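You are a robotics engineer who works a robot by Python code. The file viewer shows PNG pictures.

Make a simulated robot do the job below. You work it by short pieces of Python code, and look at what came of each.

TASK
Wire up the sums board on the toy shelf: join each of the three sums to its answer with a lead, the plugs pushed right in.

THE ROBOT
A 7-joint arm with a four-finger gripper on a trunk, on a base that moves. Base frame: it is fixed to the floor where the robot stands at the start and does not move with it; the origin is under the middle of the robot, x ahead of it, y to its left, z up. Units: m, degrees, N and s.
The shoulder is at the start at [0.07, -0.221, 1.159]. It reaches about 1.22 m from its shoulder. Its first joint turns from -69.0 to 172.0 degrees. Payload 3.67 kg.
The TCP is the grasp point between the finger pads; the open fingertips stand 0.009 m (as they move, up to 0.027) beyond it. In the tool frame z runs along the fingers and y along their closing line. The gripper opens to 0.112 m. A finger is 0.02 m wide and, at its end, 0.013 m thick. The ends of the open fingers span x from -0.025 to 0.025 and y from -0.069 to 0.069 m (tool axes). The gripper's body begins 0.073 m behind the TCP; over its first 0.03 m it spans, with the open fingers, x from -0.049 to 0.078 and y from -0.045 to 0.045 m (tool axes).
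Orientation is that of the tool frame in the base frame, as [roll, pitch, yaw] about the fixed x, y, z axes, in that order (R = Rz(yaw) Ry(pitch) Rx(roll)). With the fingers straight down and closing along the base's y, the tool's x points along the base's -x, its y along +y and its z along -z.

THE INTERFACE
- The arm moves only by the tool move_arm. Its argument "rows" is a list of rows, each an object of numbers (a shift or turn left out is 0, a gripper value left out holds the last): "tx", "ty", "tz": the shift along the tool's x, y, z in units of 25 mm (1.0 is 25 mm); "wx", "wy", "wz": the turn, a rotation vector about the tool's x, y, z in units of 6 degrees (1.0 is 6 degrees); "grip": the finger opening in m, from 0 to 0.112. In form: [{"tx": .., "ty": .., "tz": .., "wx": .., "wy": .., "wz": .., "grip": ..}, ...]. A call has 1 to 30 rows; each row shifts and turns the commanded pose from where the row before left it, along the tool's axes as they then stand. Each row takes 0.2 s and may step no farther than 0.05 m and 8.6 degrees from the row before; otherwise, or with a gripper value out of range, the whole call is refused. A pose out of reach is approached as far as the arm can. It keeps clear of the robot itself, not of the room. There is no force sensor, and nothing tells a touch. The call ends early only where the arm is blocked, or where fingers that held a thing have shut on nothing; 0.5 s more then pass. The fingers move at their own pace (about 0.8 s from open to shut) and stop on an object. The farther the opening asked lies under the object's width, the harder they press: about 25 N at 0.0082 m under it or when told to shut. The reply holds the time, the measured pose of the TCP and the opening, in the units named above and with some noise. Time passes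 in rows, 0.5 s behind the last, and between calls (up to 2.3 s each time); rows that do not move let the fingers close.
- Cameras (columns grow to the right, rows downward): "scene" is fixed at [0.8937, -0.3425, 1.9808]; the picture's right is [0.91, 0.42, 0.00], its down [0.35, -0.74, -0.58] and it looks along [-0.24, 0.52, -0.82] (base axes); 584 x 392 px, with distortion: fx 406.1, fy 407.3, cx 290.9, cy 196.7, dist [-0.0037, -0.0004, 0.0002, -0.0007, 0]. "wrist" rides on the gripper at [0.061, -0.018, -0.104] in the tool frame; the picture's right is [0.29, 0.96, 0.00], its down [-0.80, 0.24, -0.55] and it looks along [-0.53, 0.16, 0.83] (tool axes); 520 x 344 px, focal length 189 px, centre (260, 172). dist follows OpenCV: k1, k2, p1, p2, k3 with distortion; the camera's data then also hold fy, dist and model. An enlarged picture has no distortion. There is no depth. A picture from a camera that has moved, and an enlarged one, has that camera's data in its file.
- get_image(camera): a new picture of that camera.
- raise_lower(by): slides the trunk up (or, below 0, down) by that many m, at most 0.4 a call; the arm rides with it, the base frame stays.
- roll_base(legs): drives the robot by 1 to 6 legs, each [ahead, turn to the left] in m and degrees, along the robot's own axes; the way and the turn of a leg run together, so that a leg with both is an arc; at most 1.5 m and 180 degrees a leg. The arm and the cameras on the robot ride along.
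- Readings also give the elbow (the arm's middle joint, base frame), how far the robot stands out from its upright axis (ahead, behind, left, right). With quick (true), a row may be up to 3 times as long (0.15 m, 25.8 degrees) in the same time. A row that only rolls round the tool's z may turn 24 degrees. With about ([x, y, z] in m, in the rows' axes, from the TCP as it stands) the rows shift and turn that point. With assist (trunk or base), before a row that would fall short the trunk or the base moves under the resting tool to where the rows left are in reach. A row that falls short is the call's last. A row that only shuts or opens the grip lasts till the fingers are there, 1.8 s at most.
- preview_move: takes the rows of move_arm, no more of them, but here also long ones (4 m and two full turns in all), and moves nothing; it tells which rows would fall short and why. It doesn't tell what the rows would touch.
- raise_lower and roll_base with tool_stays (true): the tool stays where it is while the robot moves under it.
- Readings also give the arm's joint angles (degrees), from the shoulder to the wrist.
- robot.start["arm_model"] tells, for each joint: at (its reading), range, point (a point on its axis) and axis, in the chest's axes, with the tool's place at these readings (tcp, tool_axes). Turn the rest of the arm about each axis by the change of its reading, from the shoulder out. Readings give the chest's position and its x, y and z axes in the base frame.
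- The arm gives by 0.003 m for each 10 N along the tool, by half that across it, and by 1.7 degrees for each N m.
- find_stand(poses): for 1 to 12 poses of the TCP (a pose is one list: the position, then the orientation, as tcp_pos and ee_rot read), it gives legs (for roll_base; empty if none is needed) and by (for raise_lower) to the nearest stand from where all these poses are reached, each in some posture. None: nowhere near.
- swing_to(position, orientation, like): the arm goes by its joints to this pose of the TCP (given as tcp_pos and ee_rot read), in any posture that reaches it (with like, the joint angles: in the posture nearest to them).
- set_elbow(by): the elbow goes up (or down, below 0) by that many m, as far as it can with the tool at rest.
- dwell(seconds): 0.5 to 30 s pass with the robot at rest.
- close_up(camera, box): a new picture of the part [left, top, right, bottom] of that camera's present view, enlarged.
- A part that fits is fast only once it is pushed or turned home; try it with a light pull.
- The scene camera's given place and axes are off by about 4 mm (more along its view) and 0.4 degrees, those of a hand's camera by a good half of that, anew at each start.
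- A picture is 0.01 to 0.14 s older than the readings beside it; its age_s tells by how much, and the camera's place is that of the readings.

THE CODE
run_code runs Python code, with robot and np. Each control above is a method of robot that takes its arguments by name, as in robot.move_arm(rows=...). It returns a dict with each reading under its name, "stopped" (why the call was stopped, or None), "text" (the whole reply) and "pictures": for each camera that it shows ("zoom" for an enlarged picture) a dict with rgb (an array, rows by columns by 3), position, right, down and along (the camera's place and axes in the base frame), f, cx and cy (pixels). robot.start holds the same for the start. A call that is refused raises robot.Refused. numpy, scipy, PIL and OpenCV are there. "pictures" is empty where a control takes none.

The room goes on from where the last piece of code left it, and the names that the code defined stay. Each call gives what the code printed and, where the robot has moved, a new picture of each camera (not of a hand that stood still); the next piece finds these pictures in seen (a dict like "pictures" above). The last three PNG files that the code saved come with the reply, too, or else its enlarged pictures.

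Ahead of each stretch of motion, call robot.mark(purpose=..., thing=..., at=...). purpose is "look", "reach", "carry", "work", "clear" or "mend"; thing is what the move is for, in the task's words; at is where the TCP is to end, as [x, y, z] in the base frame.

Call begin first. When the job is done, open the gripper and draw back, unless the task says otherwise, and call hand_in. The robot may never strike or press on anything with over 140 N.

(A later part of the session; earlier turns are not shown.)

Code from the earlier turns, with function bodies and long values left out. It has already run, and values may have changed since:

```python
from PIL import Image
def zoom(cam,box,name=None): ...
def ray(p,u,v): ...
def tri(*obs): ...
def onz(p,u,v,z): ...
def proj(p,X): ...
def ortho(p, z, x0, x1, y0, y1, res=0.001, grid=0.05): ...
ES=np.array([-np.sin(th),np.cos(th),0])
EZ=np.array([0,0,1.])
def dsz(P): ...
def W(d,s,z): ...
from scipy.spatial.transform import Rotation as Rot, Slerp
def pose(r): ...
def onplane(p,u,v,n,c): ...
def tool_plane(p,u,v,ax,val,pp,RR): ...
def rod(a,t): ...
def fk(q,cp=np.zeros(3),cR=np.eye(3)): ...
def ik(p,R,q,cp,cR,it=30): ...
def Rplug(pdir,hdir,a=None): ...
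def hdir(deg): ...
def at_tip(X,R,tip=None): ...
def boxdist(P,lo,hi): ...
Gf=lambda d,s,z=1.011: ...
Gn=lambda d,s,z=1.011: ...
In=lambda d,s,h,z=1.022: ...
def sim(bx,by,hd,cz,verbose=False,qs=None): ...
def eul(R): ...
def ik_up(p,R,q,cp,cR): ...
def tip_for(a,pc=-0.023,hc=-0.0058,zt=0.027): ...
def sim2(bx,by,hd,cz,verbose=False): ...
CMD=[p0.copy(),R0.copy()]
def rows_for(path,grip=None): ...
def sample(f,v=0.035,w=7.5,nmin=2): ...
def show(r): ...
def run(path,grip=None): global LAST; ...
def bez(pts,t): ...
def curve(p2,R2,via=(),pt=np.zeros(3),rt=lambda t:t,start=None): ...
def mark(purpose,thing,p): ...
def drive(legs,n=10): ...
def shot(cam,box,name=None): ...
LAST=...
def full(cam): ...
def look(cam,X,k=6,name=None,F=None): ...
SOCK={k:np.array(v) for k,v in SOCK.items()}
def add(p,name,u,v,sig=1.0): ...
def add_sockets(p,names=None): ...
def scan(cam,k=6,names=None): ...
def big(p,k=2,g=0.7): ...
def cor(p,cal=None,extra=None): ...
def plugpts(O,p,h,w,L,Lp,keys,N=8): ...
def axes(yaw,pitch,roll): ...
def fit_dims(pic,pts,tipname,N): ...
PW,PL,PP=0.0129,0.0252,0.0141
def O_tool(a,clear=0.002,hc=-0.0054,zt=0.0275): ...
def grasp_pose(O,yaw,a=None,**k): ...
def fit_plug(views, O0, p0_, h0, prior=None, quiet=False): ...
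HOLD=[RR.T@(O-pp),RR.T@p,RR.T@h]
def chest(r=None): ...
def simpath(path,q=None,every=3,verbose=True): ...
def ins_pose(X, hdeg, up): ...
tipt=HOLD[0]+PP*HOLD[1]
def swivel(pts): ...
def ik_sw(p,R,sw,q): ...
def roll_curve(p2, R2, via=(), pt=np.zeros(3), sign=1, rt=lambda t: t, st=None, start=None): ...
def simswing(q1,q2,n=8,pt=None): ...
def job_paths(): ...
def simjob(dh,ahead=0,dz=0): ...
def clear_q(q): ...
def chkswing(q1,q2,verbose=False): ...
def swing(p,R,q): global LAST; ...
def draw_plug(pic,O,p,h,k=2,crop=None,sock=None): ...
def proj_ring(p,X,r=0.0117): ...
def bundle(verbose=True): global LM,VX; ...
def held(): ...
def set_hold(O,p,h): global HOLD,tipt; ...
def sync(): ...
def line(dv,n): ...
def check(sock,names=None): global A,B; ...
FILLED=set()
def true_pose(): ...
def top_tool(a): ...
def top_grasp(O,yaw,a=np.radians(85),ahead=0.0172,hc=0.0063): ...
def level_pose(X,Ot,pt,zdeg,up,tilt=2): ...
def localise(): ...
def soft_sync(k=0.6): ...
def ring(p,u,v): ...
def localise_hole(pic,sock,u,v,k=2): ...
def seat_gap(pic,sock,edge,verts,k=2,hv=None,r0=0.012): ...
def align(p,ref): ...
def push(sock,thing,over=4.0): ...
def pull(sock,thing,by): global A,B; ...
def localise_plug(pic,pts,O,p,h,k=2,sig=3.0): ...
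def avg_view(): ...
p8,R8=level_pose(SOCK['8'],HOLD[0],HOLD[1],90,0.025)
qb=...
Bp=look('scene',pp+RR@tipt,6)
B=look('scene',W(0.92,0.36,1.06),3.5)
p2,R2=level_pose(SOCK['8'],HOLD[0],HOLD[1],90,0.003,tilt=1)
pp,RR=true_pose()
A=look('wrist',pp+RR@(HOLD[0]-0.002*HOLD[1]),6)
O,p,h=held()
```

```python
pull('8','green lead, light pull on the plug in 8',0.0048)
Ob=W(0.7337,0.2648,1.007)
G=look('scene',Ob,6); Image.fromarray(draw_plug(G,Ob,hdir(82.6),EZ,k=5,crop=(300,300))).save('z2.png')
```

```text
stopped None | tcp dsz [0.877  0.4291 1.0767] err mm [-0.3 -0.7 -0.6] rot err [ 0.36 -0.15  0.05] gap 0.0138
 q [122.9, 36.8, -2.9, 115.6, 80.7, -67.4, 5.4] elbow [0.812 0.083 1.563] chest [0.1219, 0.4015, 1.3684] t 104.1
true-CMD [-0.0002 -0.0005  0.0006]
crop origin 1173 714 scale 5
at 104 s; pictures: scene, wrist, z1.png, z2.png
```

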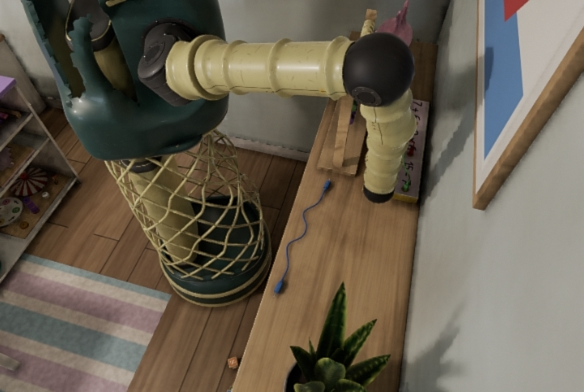

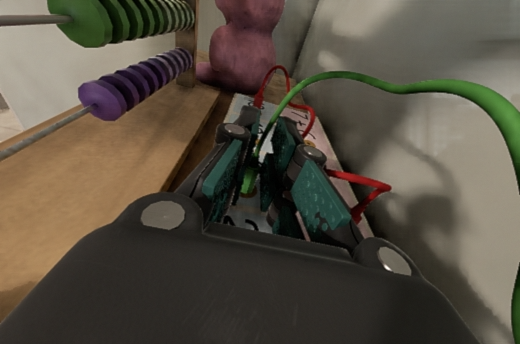

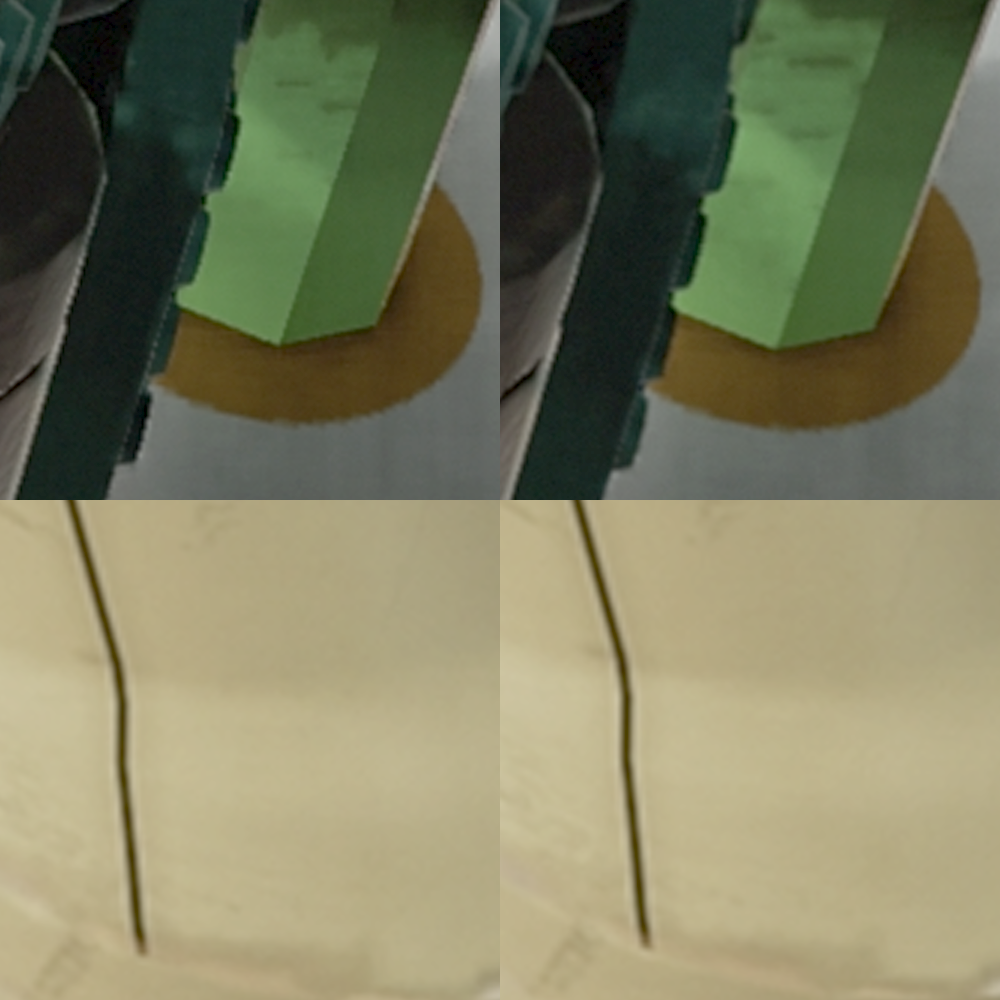

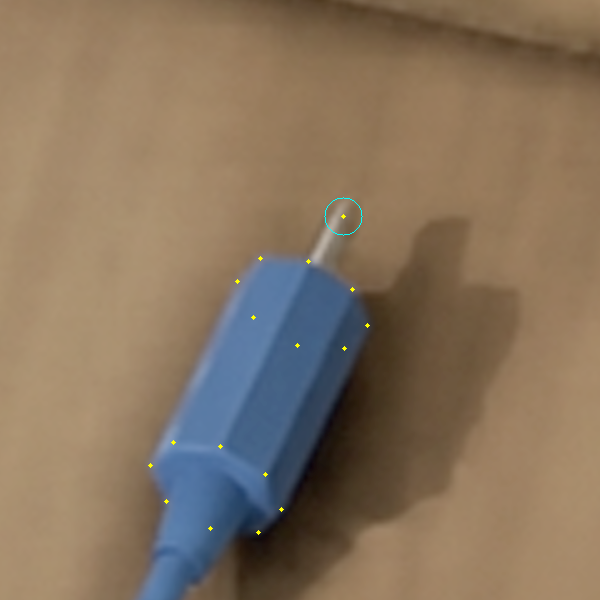

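```python
FILLED.add('8')
neutral=CMD[0]-0.001*EZ
Ob=W(0.7338,0.2647,1.007)
pg,Rg=grasp_pose(Ob,82.6,clear=0.0025); pre=pg+W(0,-0.003,0.03)
f1=curve(pre,Rg,via=[neutral+W(0,-0.10,0.005),W(0.86,0.23,1.12),pre+W(0.01,-0.005,0.045)],start=(neutral,CMD[1]),rt=lambda t:(t-0.1)/0.6)
pathA=sample(f1,v=0.025,w=6)
q=simpath(pathA,every=2); t=robot.preview_move(rows=rows_for(pathA))['text']; print(t)
if 'every row' in t:
    mark('clear','green lead, plug in 8',neutral)
    r=run([(neutral,CMD[1].copy())]*2,lambda i,n:None if i==0 else 0.032)
    mark('reach','blue lead, first plug',pg)
    r=run(pathA)
    scan('wrist',names=['13','21']); localise()
    A=look('wrist',Ob-0.008*ES,5); Image.fromarray(draw_plug(A,Ob,hdir(82.6),EZ)).save('z1.png')
    B=look('scene',W(0.92,0.45,1.04),3.3); Image.fromarray(big(B)).save('z2.png')
    print('true-CMD',dsz(true_pose()[0]-CMD[0]))
```

```text
0 [123.  37.  -4. 116.  80. -68.   6.] e 0.0001 tcp [0.877 0.42  1.077] elb [0.81 0.08 1.56] arm-abacus 0.107 hand-abacus 0.054 wall 0.074
2 [126.  39.  -9. 116.  77. -69.   7.] e 0.0000 tcp [0.875 0.376 1.082] elb [0.8  0.05 1.58] arm-abacus 0.139 hand-abacus 0.057 wall 0.080
4 [131.  40. -16. 119.  74. -69.   7.] e 0.0000 tcp [0.865 0.328 1.09 ] elb [0.78 0.03 1.6 ] arm-abacus 0.172 hand-abacus 0.073 wall 0.097
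6 [136.  40. -24. 122.  73. -68.   5.] e 0.0000 tcp [0.843 0.284 1.099] elb [0.76 0.02 1.62] arm-abacus 0.203 hand-abacus 0.096 wall 0.123
8 [140.  40. -31. 127.  72. -67.   2.] e 0.0000 tcp [0.809 0.249 1.102] elb [0.74 0.01 1.65] arm-abacus 0.226 hand-abacus 0.119 wall 0.160
10 [142.  40. -36. 132.  73. -66.  -4.] e 0.0000 tcp [0.765 0.229 1.095] elb [0.73 0.   1.65] arm-abacus 0.243 hand-abacus 0.137 wall 0.190
12 [140.  43. -36. 133.  73. -65.  -9.] e 0.0000 tcp [0.732 0.225 1.072] elb [ 0.74 -0.02  1.63] arm-abacus 0.248 hand-abacus 0.144 wall 0.196
13 [139.  44. -36. 133.  73. -64. -10.] e 0.0001 tcp [0.729 0.225 1.064] elb [ 0.74 -0.02  1.62] arm-abacus 0.247 hand-abacus 0.144 wall 0.195
every row is in reach
stopped None | tcp dsz [0.8765 0.4295 1.0756] err mm [-0.7 -0.3 -0.7] rot err [ 0.36 -0.14  0.15] gap 0.0322
 q [122.8, 36.7, -2.8, 115.6, 80.8, -67.4, 5.3] elbow [0.81  0.084 1.562] chest [0.122, 0.4017, 1.3686] t 105.0
stopped None | tcp dsz [0.7299 0.225  1.0646] err mm [ 0.9 -0.2  0.4] rot err [ 0.07 -0.22 -0.01] gap 0.0322
 q [138.4, 43.7, -35.9, 133.4, 72.9, -64.9, -10.6] elbow [ 0.741 -0.02   1.621] chest [0.122, 0.4023, 1.3678] t 108.3
wrist 13 [259.4 167.1] [0. 0.] [ 60.9 121.4] pred [263.7 173.6]
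wrist 21 [260.6 169.5] [0. 0.] [41.8 93.6] pred [262.9 175.7]
view [ 0.0011 -0.0003  0.0001  0.     -0.0006 -0.0015] res 2.1
true-CMD [ 0.0001 -0.0004  0.    ]
at 108 s; pictures: scene, wrist, z1.png, z2.png
```

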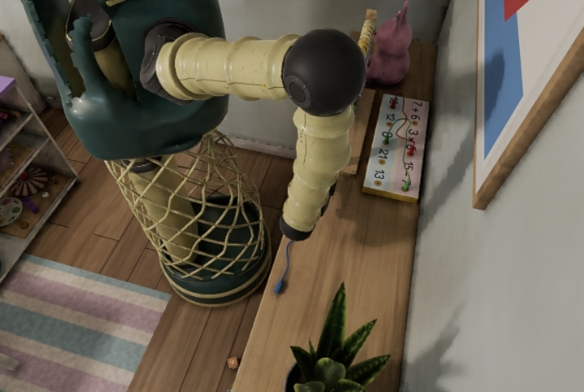

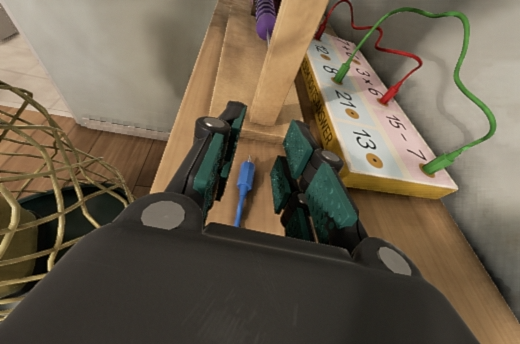

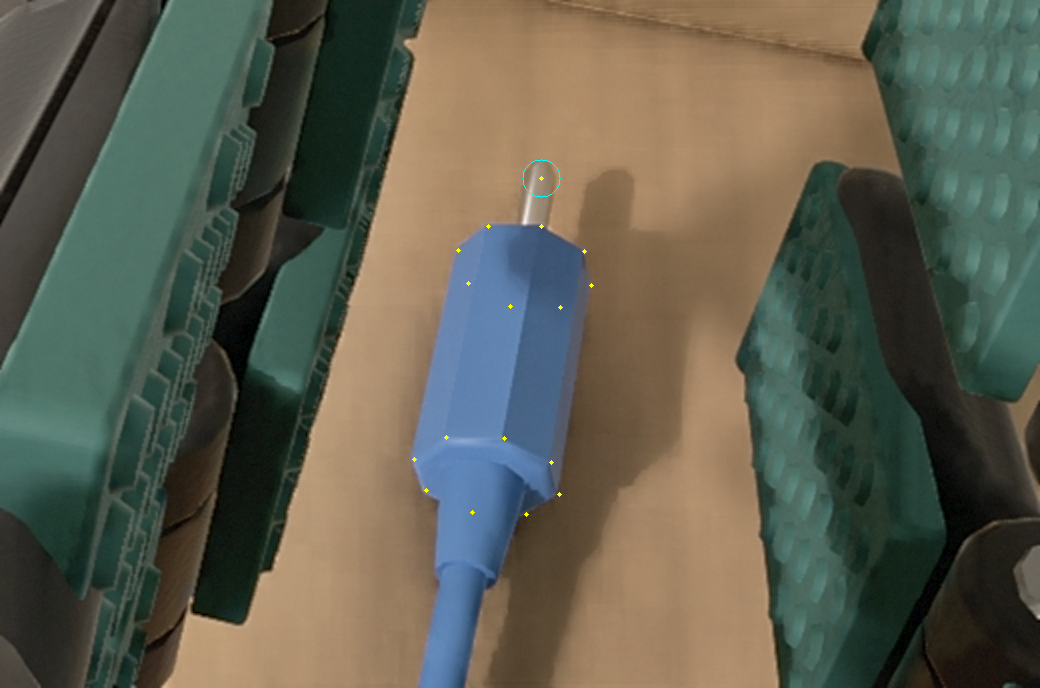

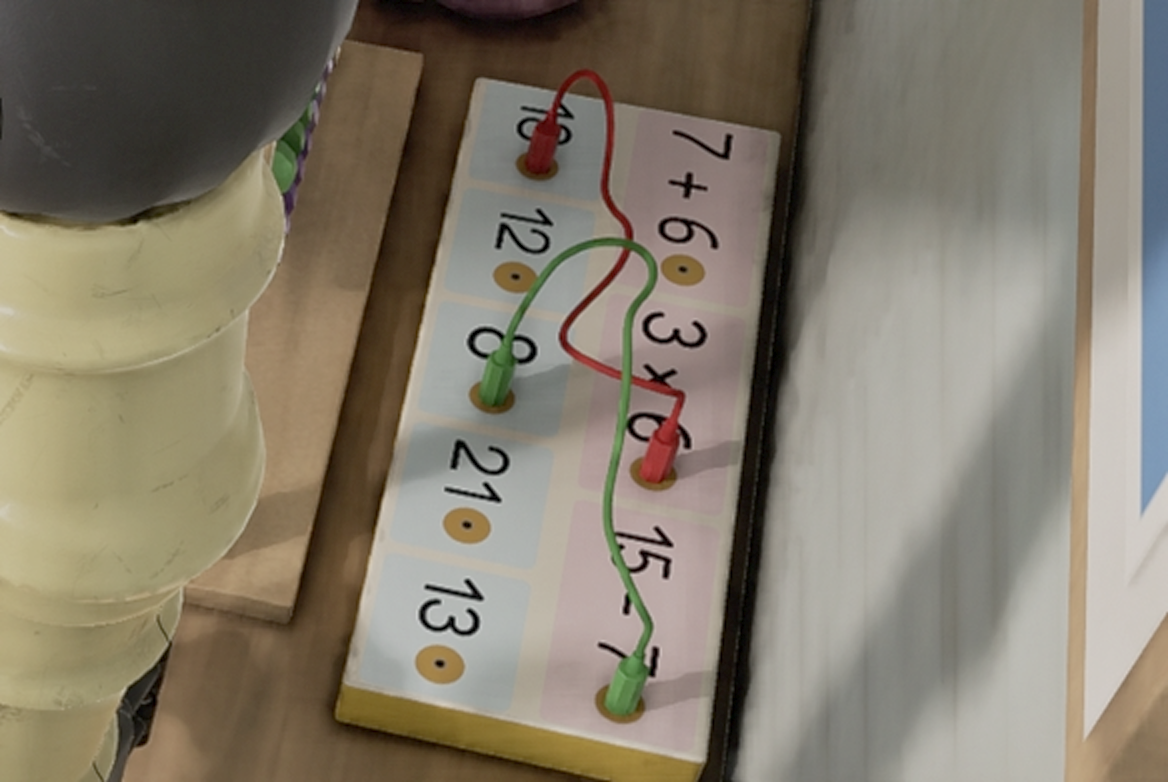

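```python
F=dict(seen['wrist']);F['cam']='wrist';F['pose']=pose(LAST);cw=cor(F,extra=VX[LAST['clock']]); cs=cor(B)
def dens(P,n=15):
    P=np.array(P,float); return np.vstack([np.linspace(a,b,n,endpoint=False) for a,b in zip(P,P[1:])]+[P[-1:]])
wg=dens([(445,160),(465,149),(487,138),(494,125),(485,108),(465,92),(456,78),(460,60),(467,38),(466,20),(456,13),(436,16),(410,10),(390,13),(368,33),(349,62)])
for u,v in [(635,660),(647,622),(628,585),(609,530),(613,460),(626,390),(628,320),(652,275),(640,250),(610,242),(560,260),(525,305),(503,352)]:
    o,d=ray(cs,u/2,v/2); zs=np.arange(1.04,1.25,0.002); P=o+d*((zs-o[2])/d[2])[:,None]; uv=proj(cw,P); D=np.linalg.norm(uv[:,None]-wg[None],axis=2).min(1)
    idx=[i for i in range(1,len(D)-1) if D[i]<D[i-1] and D[i]<=D[i+1] and D[i]<5]; print([dsz(P[i]).round(3) for i in idx])
soft_sync()
pg,Rg=grasp_pose(Ob,82.6,clear=0.0022); pg=pg+Rg@[0,0.0007,0]
path=sample(curve(pg,Rg),v=0.012); path+=[path[-1]]*2
r=run(path,lambda i,n:0.0 if i==n-1 else None)
scan('wrist',names=['13','21']); localise()
A=look('wrist',Ob-0.004*ES,6); set_hold(Ob,hdir(82.6),EZ)
Image.fromarray(draw_plug(A,*held())).save('z1.png')
```

```text
[array([0.955, 0.282, 1.062])]
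[array([0.954, 0.279, 1.092])]
[array([0.942, 0.286, 1.104])]
[array([0.93 , 0.309, 1.11 ])]
[array([0.926, 0.341, 1.118])]
[array([0.924, 0.362, 1.14 ])]
[array([0.919, 0.393, 1.15 ])]
[array([0.927, 0.434, 1.14 ])]
[array([0.93 , 0.543, 1.054]), array([0.93 , 0.539, 1.058]), array([0.921, 0.453, 1.136])]
[array([0.912, 0.509, 1.086]), array([0.908, 0.458, 1.132])]
[array([0.889, 0.454, 1.12 ]), array([0.888, 0.445, 1.128])]
[array([0.879, 0.453, 1.09 ]), array([0.876, 0.402, 1.138])]
[array([0.875, 0.448, 1.062]), array([0.87 , 0.365, 1.144])]
stopped None | tcp dsz [0.7301 0.228  1.0342] err mm [ 0.4 -0.4 -0. ] rot err [ 0.08 -0.18 -0.12] gap 0.0139
 q [134.5, 47.0, -32.1, 131.5, 73.4, -62.8, -12.3] elbow [ 0.751 -0.033  1.586] chest [0.122, 0.402, 1.3677] t 110.1
wrist 13 [262.1 174. ] [0. 0.] [ 60.  141.5] pred [262.5 174.6]
wrist 21 [264.8 172.2] [0. 0.] [ 39.8 106.3] pred [262.8 173.3]
view [ 0.0003  0.0002  0.0004  0.0004 -0.0004 -0.0002] res 0.8
hold [-0.0133 -0.0003  0.0427] [ 0.3407 -0.0013  0.9402] corner clearance 0.0018
at 110 s; pictures: scene, wrist, z1.png
```

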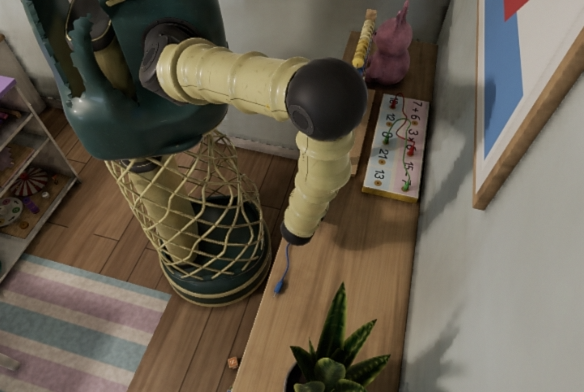

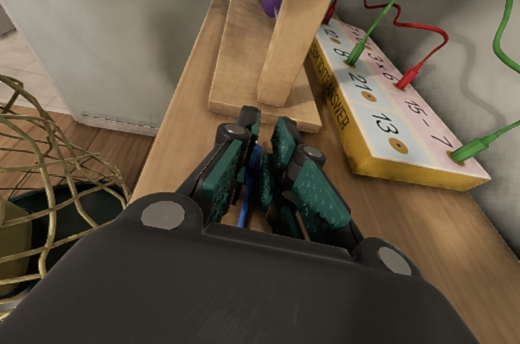

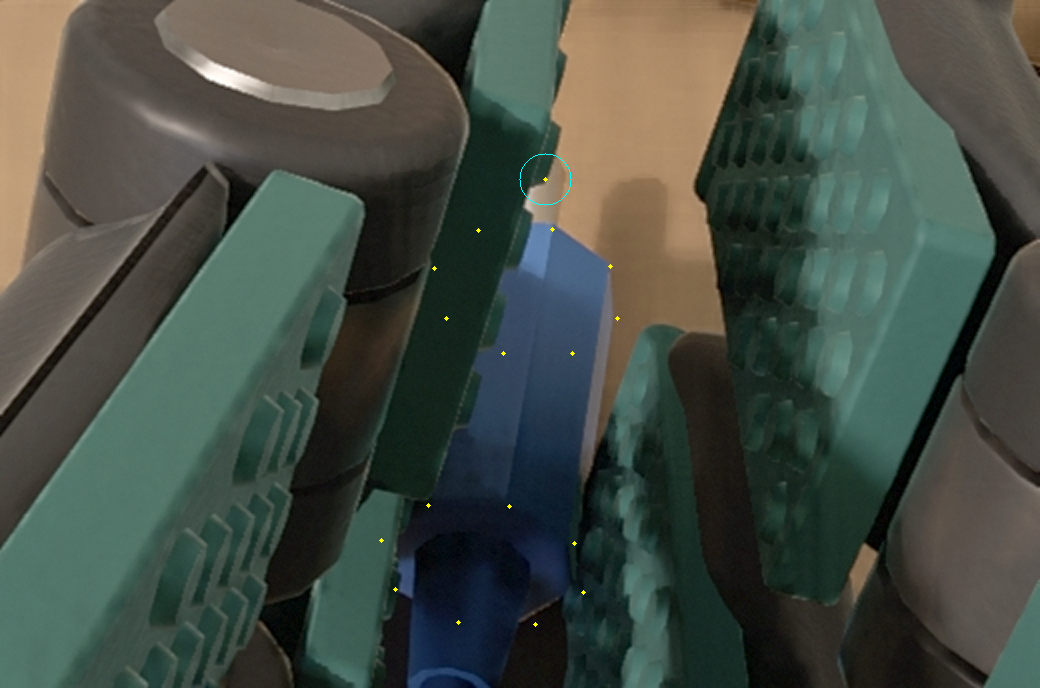

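```python
wp={('f',0):(552,223),('f',1):(609,262),('f',2):(614,314),('r',0):(508,502),('r',1):(573,541),('r',-3):(395,588)}
O,p,h=fit_plug([(A,wp,2)],*held(),prior=lambda O,p,h:[((O-0.022*p)[2]-1.007)/.0003]); set_hold(O,p,h)
t0=CMD[0]+CMD[1]@tipt
for hd in (90,96):
    pi_,Ri=ins_pose(SOCK['13'],hd,0.025)
    path=sample(curve(pi_,Ri,via=[t0+W(0,-0.01,0.08),W(0.87,0.22,1.10),W(0.89,0.26,1.10)],pt=tipt,rt=lambda t:(t-0.2)/0.8),v=0.025,w=6)
    for k in (5,6,7,8):
        qa=simpath(path[:k+1],verbose=False)
        for sw in (3,12):
            qb,e=ik_sw(pi_,Ri,sw,[135,0,0,110,-30,-30,110]); qc=simpath([(pi_-0.02*EZ,Ri),(pi_-0.04*EZ,Ri)],qb,verbose=False)
            print(hd,k,dsz(path[k][0]+path[k][1]@tipt).round(3),sw,qb.round(0),chkswing(qa,qb),clear_q(qc)[0])
simpath(path[:9],every=1)
```

```text
O [0.7337 0.2648 1.0072] p [0.125  0.9921 0.0065] | tool O [-0.0128 -0.0014  0.0439] tip [-0.0079 -0.0015  0.0572] a 20.3 side -0.3 roll 0.0 res 1.0 sd [0.0001 0.0002 0.0003 0.0066 0.0119 0.0045]
hold [-0.0131 -0.0005  0.0427] [ 0.3468 -0.0051  0.9379] corner clearance 0.0017
90 5 [0.794 0.255 1.077] 3 [141.   7.  -4. 120. -42. -35. 146.] arm-ab 0.042 hand-ab 0.010 wall 0.084 tip zmin 1.047 [0.0339 0.0526 0.0844]
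90 5 [0.794 0.255 1.077] 12 [141.  14.   1. 120. -53. -41. 155.] arm-ab 0.042 hand-ab -0.000 wall 0.084 tip zmin 1.046 [0.0367 0.0526 0.0844]
90 6 [0.807 0.252 1.082] 3 [141.   7.  -4. 120. -42. -35. 146.] arm-ab 0.042 hand-ab 0.010 wall 0.084 tip zmin 1.049 [0.0339 0.0526 0.0844]
90 6 [0.807 0.252 1.082] 12 [141.  14.   1. 120. -53. -41. 155.] arm-ab 0.042 hand-ab 0.000 wall 0.084 tip zmin 1.047 [0.0367 0.0526 0.0844]
90 7 [0.82  0.25  1.085] 3 [141.   7.  -4. 120. -42. -35. 146.] arm-ab 0.042 hand-ab 0.011 wall 0.084 tip zmin 1.051 [0.0339 0.0526 0.0844]
90 7 [0.82  0.25  1.085] 12 [141.  14.   1. 120. -53. -41. 155.] arm-ab 0.041 hand-ab 0.000 wall 0.084 tip zmin 1.049 [0.0367 0.0526 0.0844]
90 8 [0.832 0.25  1.088] 3 [141.   7.  -4. 120. -42. -35. 146.] arm-ab 0.042 hand-ab 0.013 wall 0.084 tip zmin 1.052 [0.0339 0.0526 0.0844]
90 8 [0.832 0.25  1.088] 12 [141.  14.   1. 120. -53. -41. 155.] arm-ab 0.041 hand-ab 0.002 wall 0.084 tip zmin 1.050 [0.0367 0.0526 0.0844]
96 5 [0.794 0.255 1.077] 3 [142.   7.  -3. 122. -46. -33. 144.] arm-ab 0.033 hand-ab 0.004 wall 0.091 tip zmin 1.046 [0.0243 0.0467 0.0906]
96 5 [0.794 0.255 1.077] 12 [142.  14.   1. 122. -57. -39. 153.] arm-ab 0.034 hand-ab -0.005 wall 0.091 tip zmin 1.045 [0.0272 0.0467 0.0906]
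96 6 [0.807 0.252 1.082] 3 [142.   7.  -3. 122. -46. -33. 144.] arm-ab 0.033 hand-ab 0.004 wall 0.091 tip zmin 1.049 [0.0243 0.0467 0.0906]
96 6 [0.807 0.252 1.082] 12 [142.  14.   1. 122. -57. -39. 153.] arm-ab 0.034 hand-ab -0.006 wall 0.091 tip zmin 1.047 [0.0272 0.0467 0.0906]
96 7 [0.82  0.25  1.085] 3 [142.   7.  -3. 122. -46. -33. 144.] arm-ab 0.033 hand-ab 0.005 wall 0.091 tip zmin 1.051 [0.0243 0.0467 0.0906]
96 7 [0.82  0.25  1.085] 12 [142.  14.   1. 122. -57. -39. 153.] arm-ab 0.034 hand-ab -0.005 wall 0.091 tip zmin 1.048 [0.0272 0.0467 0.0906]
96 8 [0.832 0.25  1.088] 3 [142.   7.  -3. 122. -46. -33. 144.] arm-ab 0.033 hand-ab 0.006 wall 0.091 tip zmin 1.052 [0.0243 0.0467 0.0906]
96 8 [0.832 0.25  1.088] 12 [142.  14.   1. 122. -57. -39. 153.] arm-ab 0.034 hand-ab -0.005 wall 0.091 tip zmin 1.049 [0.0272 0.0467 0.0906]
0 [136.  46. -33. 132.  73. -63. -11.] e 0.0002 tcp [0.731 0.227 1.044] elb [ 0.75 -0.03  1.6 ] arm-abacus 0.246 hand-abacus 0.142 wall 0.189
1 [138.  44. -35. 132.  73. -65.  -9.] e 0.0000 tcp [0.736 0.223 1.061] elb [ 0.74 -0.02  1.62] arm-abacus 0.249 hand-abacus 0.145 wall 0.192
2 [140.  42. -37. 132.  72. -66.  -6.] e 0.0000 tcp [0.75  0.217 1.08 ] elb [ 0.73 -0.01  1.64] arm-abacus 0.255 hand-abacus 0.150 wall 0.192
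3 [142.  37. -38. 132.  72. -65.  -4.] e 0.0000 tcp [0.764 0.214 1.094] elb [0.73 0.02 1.67] arm-abacus 0.251 hand-abacus 0.148 wall 0.191
4 [144.  32. -39. 132.  73. -62.  -1.] e 0.0000 tcp [0.776 0.214 1.106] elb [0.72 0.06 1.7 ] arm-abacus 0.237 hand-abacus 0.138 wall 0.191
5 [145.  27. -39. 132.  74. -60.   2.] e 0.0000 tcp [0.79  0.214 1.116] elb [0.71 0.1  1.72] arm-abacus 0.220 hand-abacus 0.127 wall 0.179
6 [145.  22. -39. 132.  74. -57.   5.] e 0.0000 tcp [0.803 0.216 1.125] elb [0.7  0.14 1.74] arm-abacus 0.202 hand-abacus 0.115 wall 0.164
7 [145.  17. -39. 131.  74. -55.   8.] e 0.0000 tcp [0.816 0.219 1.132] elb [0.7  0.18 1.75] arm-abacus 0.185 hand-abacus 0.103 wall 0.151
8 [144.  13. -38. 130.  74. -52.  11.] e 0.0000 tcp [0.829 0.222 1.138] elb [0.69 0.22 1.76] arm-abacus 0.167 hand-abacus 0.091 wall 0.137
at 110 s; pictures: none, as the robot has not moved
```

```python
pi_,Ri=ins_pose(SOCK['13'],88,0.025); sl=Slerp([0,1],Rot.from_matrix([CMD[1],Ri]))
C={}
for d,s,fr in [(0.86,0.24,0.1),(0.88,0.25,0.1),(0.88,0.25,0.25),(0.88,0.25,0.5),(0.88,0.26,0.7)]:
    Rm=sl(fr).as_matrix(); pm=W(d,s,1.085)-Rm@tipt
    pa=sample(curve(pm,Rm,via=[t0+W(0,-0.01,0.08)],pt=tipt,rt=lambda t:(t-0.2)/0.8),v=0.025,w=6); qa=simpath(pa,verbose=False)
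    for sw in (-12,-4):
        qb,e=ik_sw(pi_,Ri,sw,[135,0,0,110,-30,-30,110]); qc=simpath([(pi_-0.02*EZ,Ri),(pi_-0.04*EZ,Ri)],qb,verbose=False); C[d,s,fr,sw]=(pa,qb)
        print(d,s,fr,sw,qa.round(0),qb.round(0),chkswing(qa,qb),clear_q(qc)[0])
```

```text
0.86 0.24 0.1 -12 [143.  31. -38. 123.  71. -66.   9.] [139.  -6. -12. 120. -15. -29. 124.] arm-ab 0.042 hand-ab 0.049 wall 0.068 tip zmin 1.049 [0.0301 0.0547 0.0824]
0.86 0.24 0.1 -4 [143.  31. -38. 123.  71. -66.   9.] [141.   1.  -8. 120. -30. -32. 138.] arm-ab 0.044 hand-ab 0.045 wall 0.069 tip zmin 1.048 [0.0341 0.0547 0.0823]
0.88 0.25 0.1 -12 [142.  31. -36. 121.  72. -66.  11.] [139.  -6. -12. 120. -15. -29. 124.] arm-ab 0.042 hand-ab 0.048 wall 0.063 tip zmin 1.047 [0.0301 0.0547 0.0824]
0.88 0.25 0.1 -4 [142.  31. -36. 121.  72. -66.  11.] [141.   1.  -8. 120. -30. -32. 138.] arm-ab 0.044 hand-ab 0.044 wall 0.064 tip zmin 1.047 [0.0341 0.0547 0.0823]
0.88 0.25 0.25 -12 [142.  21. -37. 123.  73. -59.  15.] [139.  -6. -12. 120. -15. -29. 124.] arm-ab 0.042 hand-ab 0.048 wall 0.070 tip zmin 1.051 [0.0301 0.0547 0.0824]
0.88 0.25 0.25 -4 [142.  21. -37. 123.  73. -59.  15.] [141.   1.  -8. 120. -30. -32. 138.] arm-ab 0.044 hand-ab 0.042 wall 0.071 tip zmin 1.050 [0.0341 0.0547 0.0823]
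0.88 0.25 0.5 -12 [141.   3. -37. 125.  72. -48.  25.] [139.  -6. -12. 120. -15. -29. 124.] arm-ab 0.042 hand-ab 0.044 wall 0.080 tip zmin 1.055 [0.0301 0.0547 0.0824]
0.88 0.25 0.5 -4 [141.   3. -37. 125.  72. -48.  25.] [141.   1.  -8. 120. -30. -32. 138.] arm-ab 0.044 hand-ab 0.038 wall 0.080 tip zmin 1.053 [0.0341 0.0547 0.0823]
0.88 0.26 0.7 -12 [137. -13. -36. 125.  67. -43.  39.] [139.  -6. -12. 120. -15. -29. 124.] arm-ab 0.042 hand-ab 0.041 wall 0.082 tip zmin 1.055 [0.0301 0.0547 0.0824]
0.88 0.26 0.7 -4 [137. -13. -36. 125.  67. -43.  39.] [141.   1.  -8. 120. -30. -32. 138.] arm-ab 0.044 hand-ab 0.035 wall 0.082 tip zmin 1.054 [0.0341 0.0547 0.0823]
at 110 s; pictures: none, as the robot has not moved
```

```python
pa,qb=C[0.88,0.25,0.25,-4]
mark('carry','blue lead, plug to the 13 socket',pi_)
r=run(pa); print(chkswing(np.array(r['joint angles']),qb))
if not r['stopped'] and r['finger_gap']>0.01:
    r=swing(pi_,Ri,qb)
    check('13',['21']); print('true-CMD',dsz(true_pose()[0]-CMD[0]))
```

```text
stopped None | tcp dsz [0.8747 0.215  1.128 ] err mm [-1.3  0.5 -0.9] rot err [ 0.07 -0.04  0.  ] gap 0.0139
 q [142.3, 21.1, -36.6, 123.2, 72.9, -58.6, 14.7] elbow [0.716 0.155 1.728] chest [0.1219, 0.4026, 1.3675] t 112.5
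arm-ab 0.044 hand-ab 0.041 wall 0.071 tip zmin 1.050
stopped None | tcp dsz [0.8779 0.3096 1.1049] err mm [0.9 0.3 0.3] rot err [ 0.29 -0.09  0.08] gap 0.0139
 q [140.6, 1.0, -7.6, 119.9, -29.9, -31.1, 137.6] elbow [0.672 0.347 1.746] chest [0.1216, 0.4024, 1.3683] t 117.0
 wanted [140.6   1.   -7.5 119.8 -29.8 -31.6 137.6]
wrist 21 [272.5 114.3] [0. 0.] [201.8 254.3] pred [265.  129.6]
view [ 0.0002  0.0004 -0.0001  0.0003 -0.0001  0.0001] res 0.8
crop origin 1189 640 scale 5
tip-socket [-0.0001  0.0005  0.0246] front-socket [-0.0001  0.0005  0.0387] axis [ 0.0032  0.0066 -1.    ]
true-CMD [-0.0003  0.0002 -0.0002]
at 118 s; pictures: scene, wrist, z1.png, z2.png
```

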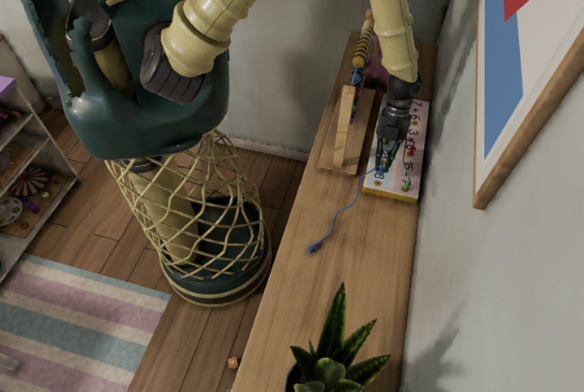

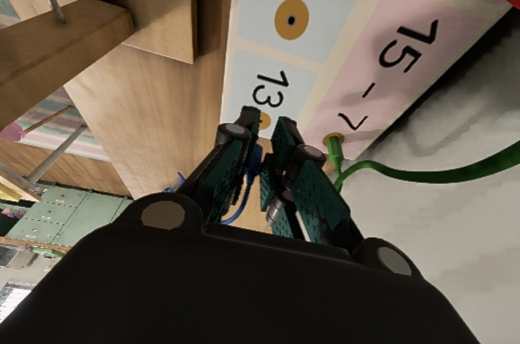

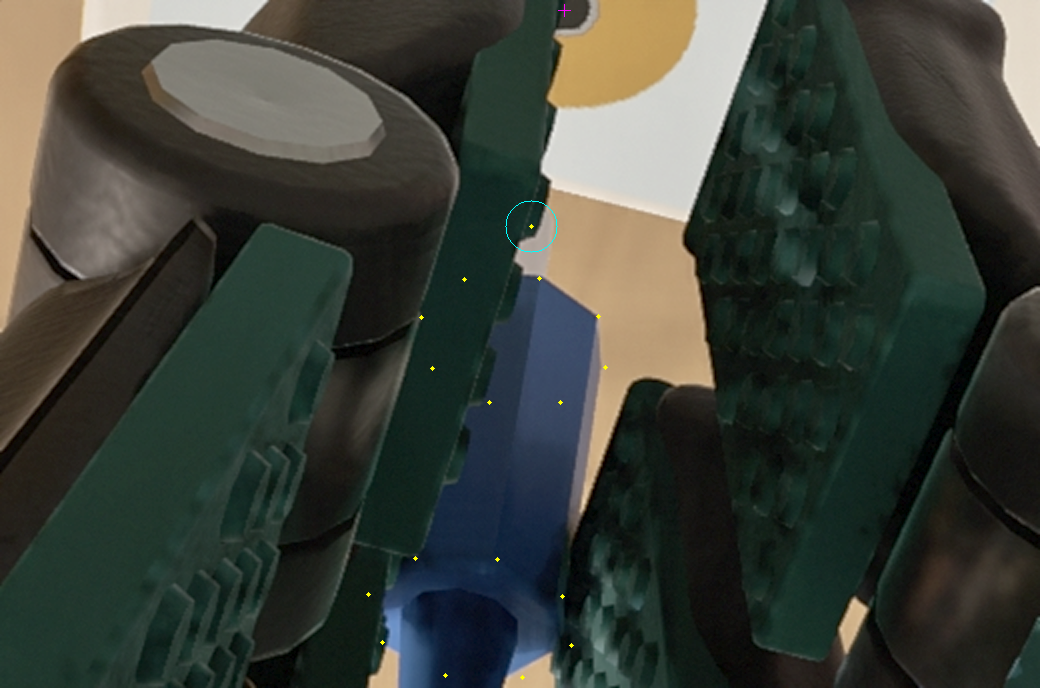

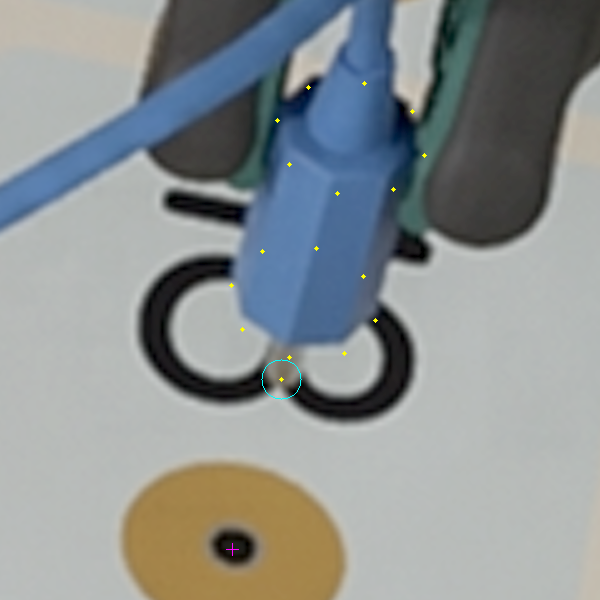

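```python
wp={('f',0):(539,276),('f',1):(597,316),('f',2):(602,367),('r',0):(497,559),('r',1):(562,597),('r',-3):(383,642)}
sp={('f',4):(290,345),('f',5):(241,317),('f',3):(346,342),('f',2):(376,309),('r',4):(333,176),'tip':(283,370)}
sp={k:(v[0]+1189-2,v[1]+640-2) for k,v in sp.items()}
O,p,h=fit_plug([(A,wp,2),(B,sp,5)],*held()); set_hold(O,p,h); print('tip-socket',dsz(O+PP*p-SOCK['13']))
soft_sync()
p2,R2=ins_pose(SOCK['13'],88,0.0035)
r=run(sample(curve(p2,R2,via=[p2+0.008*EZ]),v=0.01))
check('13',['21']); print('true-CMD',dsz(true_pose()[0]-CMD[0]))
```

```text
O [0.8756 0.2834 1.0695] p [ 0.      0.0009 -1.    ] | tool O [-0.0125 -0.0018  0.0422] tip [-0.0077 -0.0019  0.0555] a 20.1 side -0.4 roll 0.5 res 1.4 sd [0.0001 0.0001 0.0001 0.0063 0.0042 0.0104]
hold [-0.0126 -0.0007  0.0417] [ 0.3414 -0.0081  0.9399] corner clearance 0.0011
tip-socket [-0.0003  0.0012  0.0254]
stopped None | tcp dsz [0.8777 0.3077 1.0832] err mm [ 0.6 -0.6  0.7] rot err [-0.03  0.09  0.02] gap 0.0139
 q [138.1, 0.5, -8.1, 119.5, -29.6, -28.8, 137.9] elbow [0.687 0.359 1.735] chest [0.1219, 0.4026, 1.3683] t 119.4
wrist 21 [280.3 146.7] [0. 0.] [227.2 278.2] pred [262. 175.]
view [-0.0003 -0.0006  0.0001 -0.0003  0.0002 -0.0001] res 1.1
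crop origin 1199 651 scale 5
tip-socket [ 0.0004 -0.0002  0.0027] front-socket [ 0.0004 -0.0002  0.0168] axis [-0.     -0.0004 -1.    ]
true-CMD [ 0.0004 -0.0002 -0.0008]
at 119 s; pictures: scene, wrist, z1.png, z2.png
```

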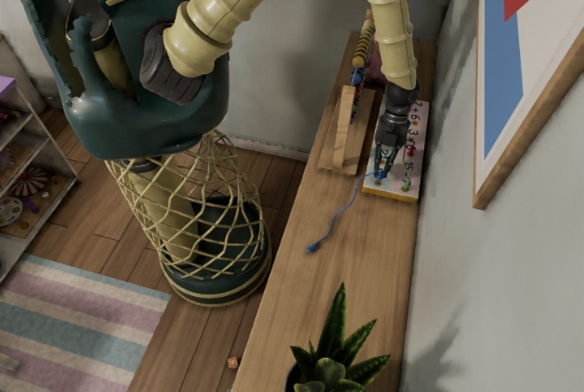

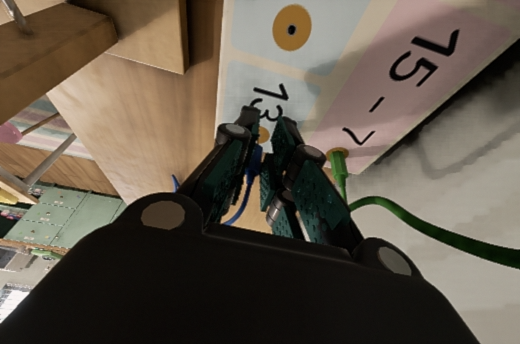

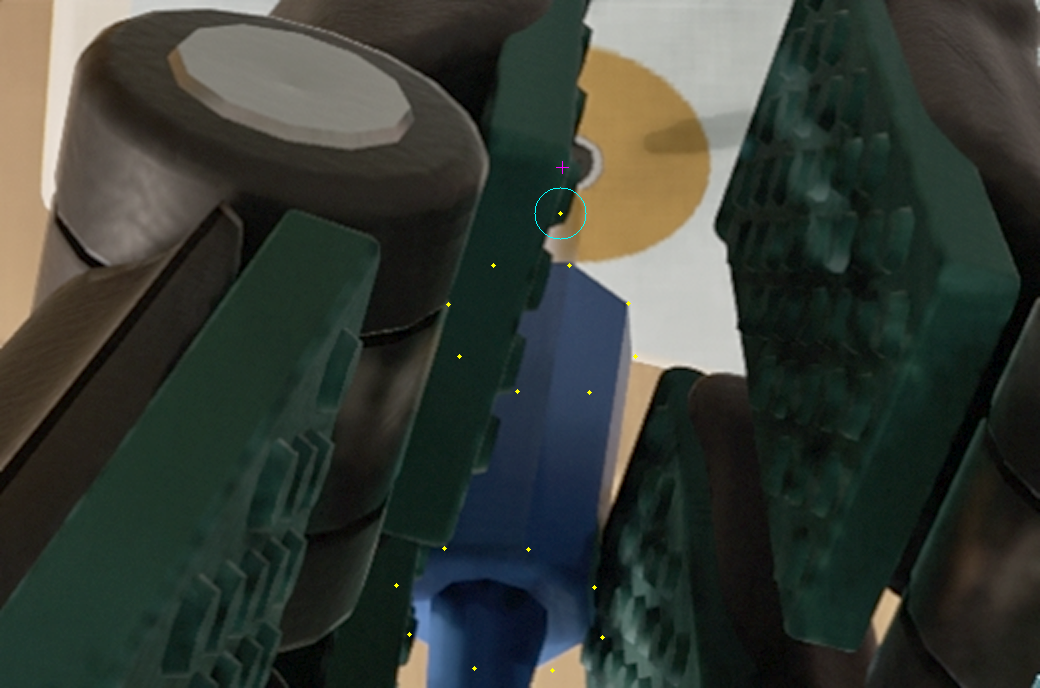

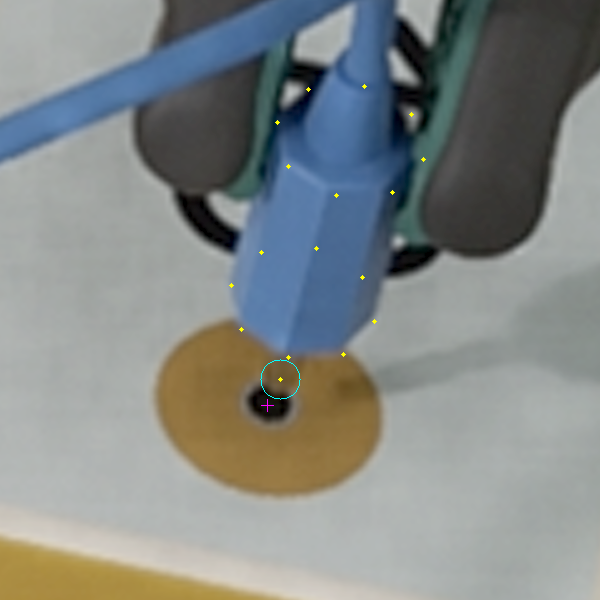

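```python
r=push('13','blue lead, plug into the 13 socket',over=4.3)
check('13',['21']); print('true-CMD',dsz(true_pose()[0]-CMD[0]))
```

```text
stopped None | tcp dsz [0.8759 0.3074 1.0658] err mm [-0.8 -1.1  3.6] rot err [-0.44 -0.18  0.12] gap 0.0139
 q [136.1, -0.1, -8.3, 119.2, -30.3, -27.3, 139.2] elbow [0.695 0.368 1.719] chest [0.1212, 0.4033, 1.3692] t 121.4
wrist 21 [273.6 167. ] [0. 0.] [250.1 294.2] pred [263.1 174.3]
view [-0.0005  0.0011 -0.0004  0.0005  0.0002  0.    ] res 2.2
crop origin 1210 622 scale 5
tip-socket [-0.0001  0.0003 -0.0129] front-socket [-0.0001  0.0004  0.0012] axis [ 0.0033 -0.0083 -1.    ]
true-CMD [0.0001 0.0005 0.0038]
at 122 s; pictures: scene, wrist, z1.png, z2.png
```

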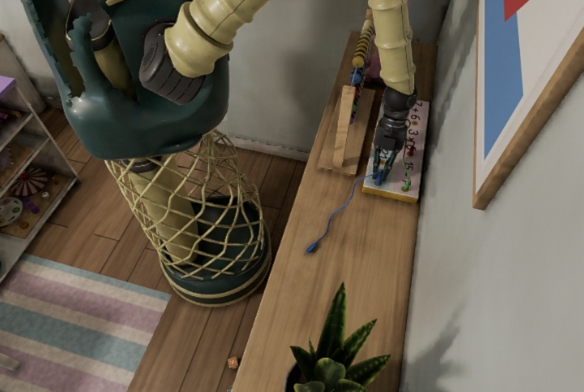

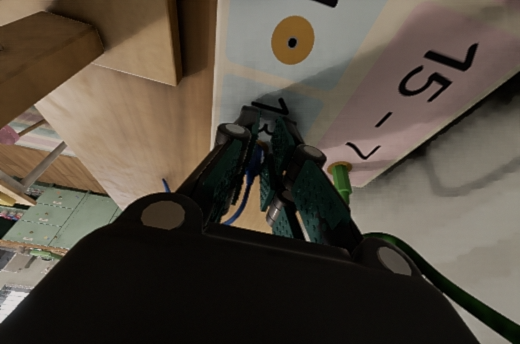

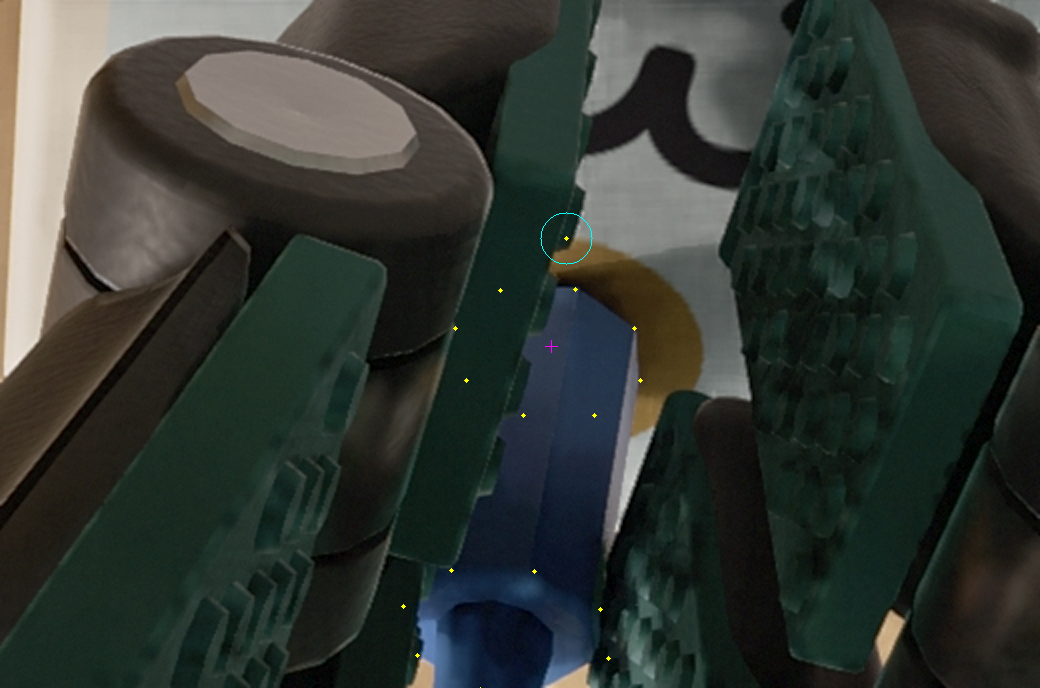

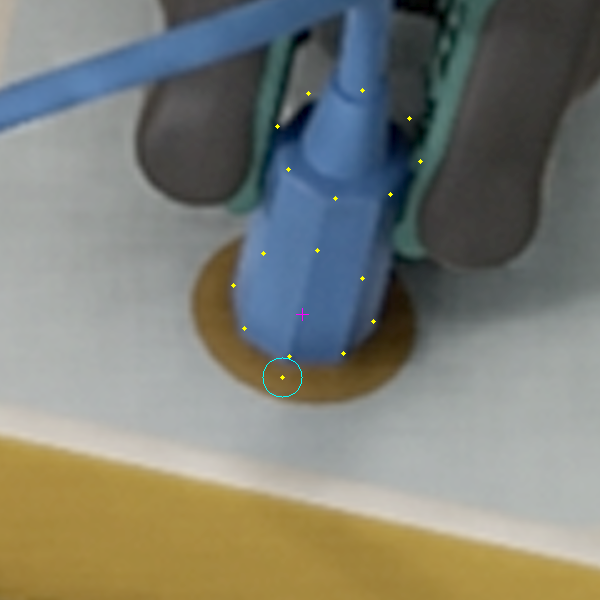

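```python
pull('13','blue lead, light pull on the plug in 13',0.0056)
scan('wrist',names=['21']); localise()
S=dict(full('scene'));S['cam']='scene'; X=onz(cor(S),310,251,1.007); print(dsz(X))
N1=look('scene',X,6); Image.fromarray(big(N1,4)[400:1200,700:1600]).save('z2.png')
N2=look('scene',W(0.8,0.16,1.007),3); Image.fromarray(big(N2)).save('z3.png')
```

```text
stopped None | tcp dsz [0.876  0.307  1.0661] err mm [-0.7 -1.5 -1.7] rot err [ 0.16 -0.01  0.05] gap 0.0139
 q [136.4, 0.3, -8.2, 119.4, -30.1, -27.2, 138.8] elbow [0.694 0.366 1.72 ] chest [0.1229, 0.4029, 1.3687] t 122.4
true-CMD [ 0.     -0.0004 -0.0012]
wrist 21 [271.6 156.9] [0. 0.] [249.4 294.6] pred [263.5 174.8]
view [ 0.      0.0006 -0.0001  0.0003 -0.      0.0001] res 1.1
[0.7374 0.0242 1.007 ]
at 122 s; pictures: scene, wrist, z1.png, z2.png, z3.png
```

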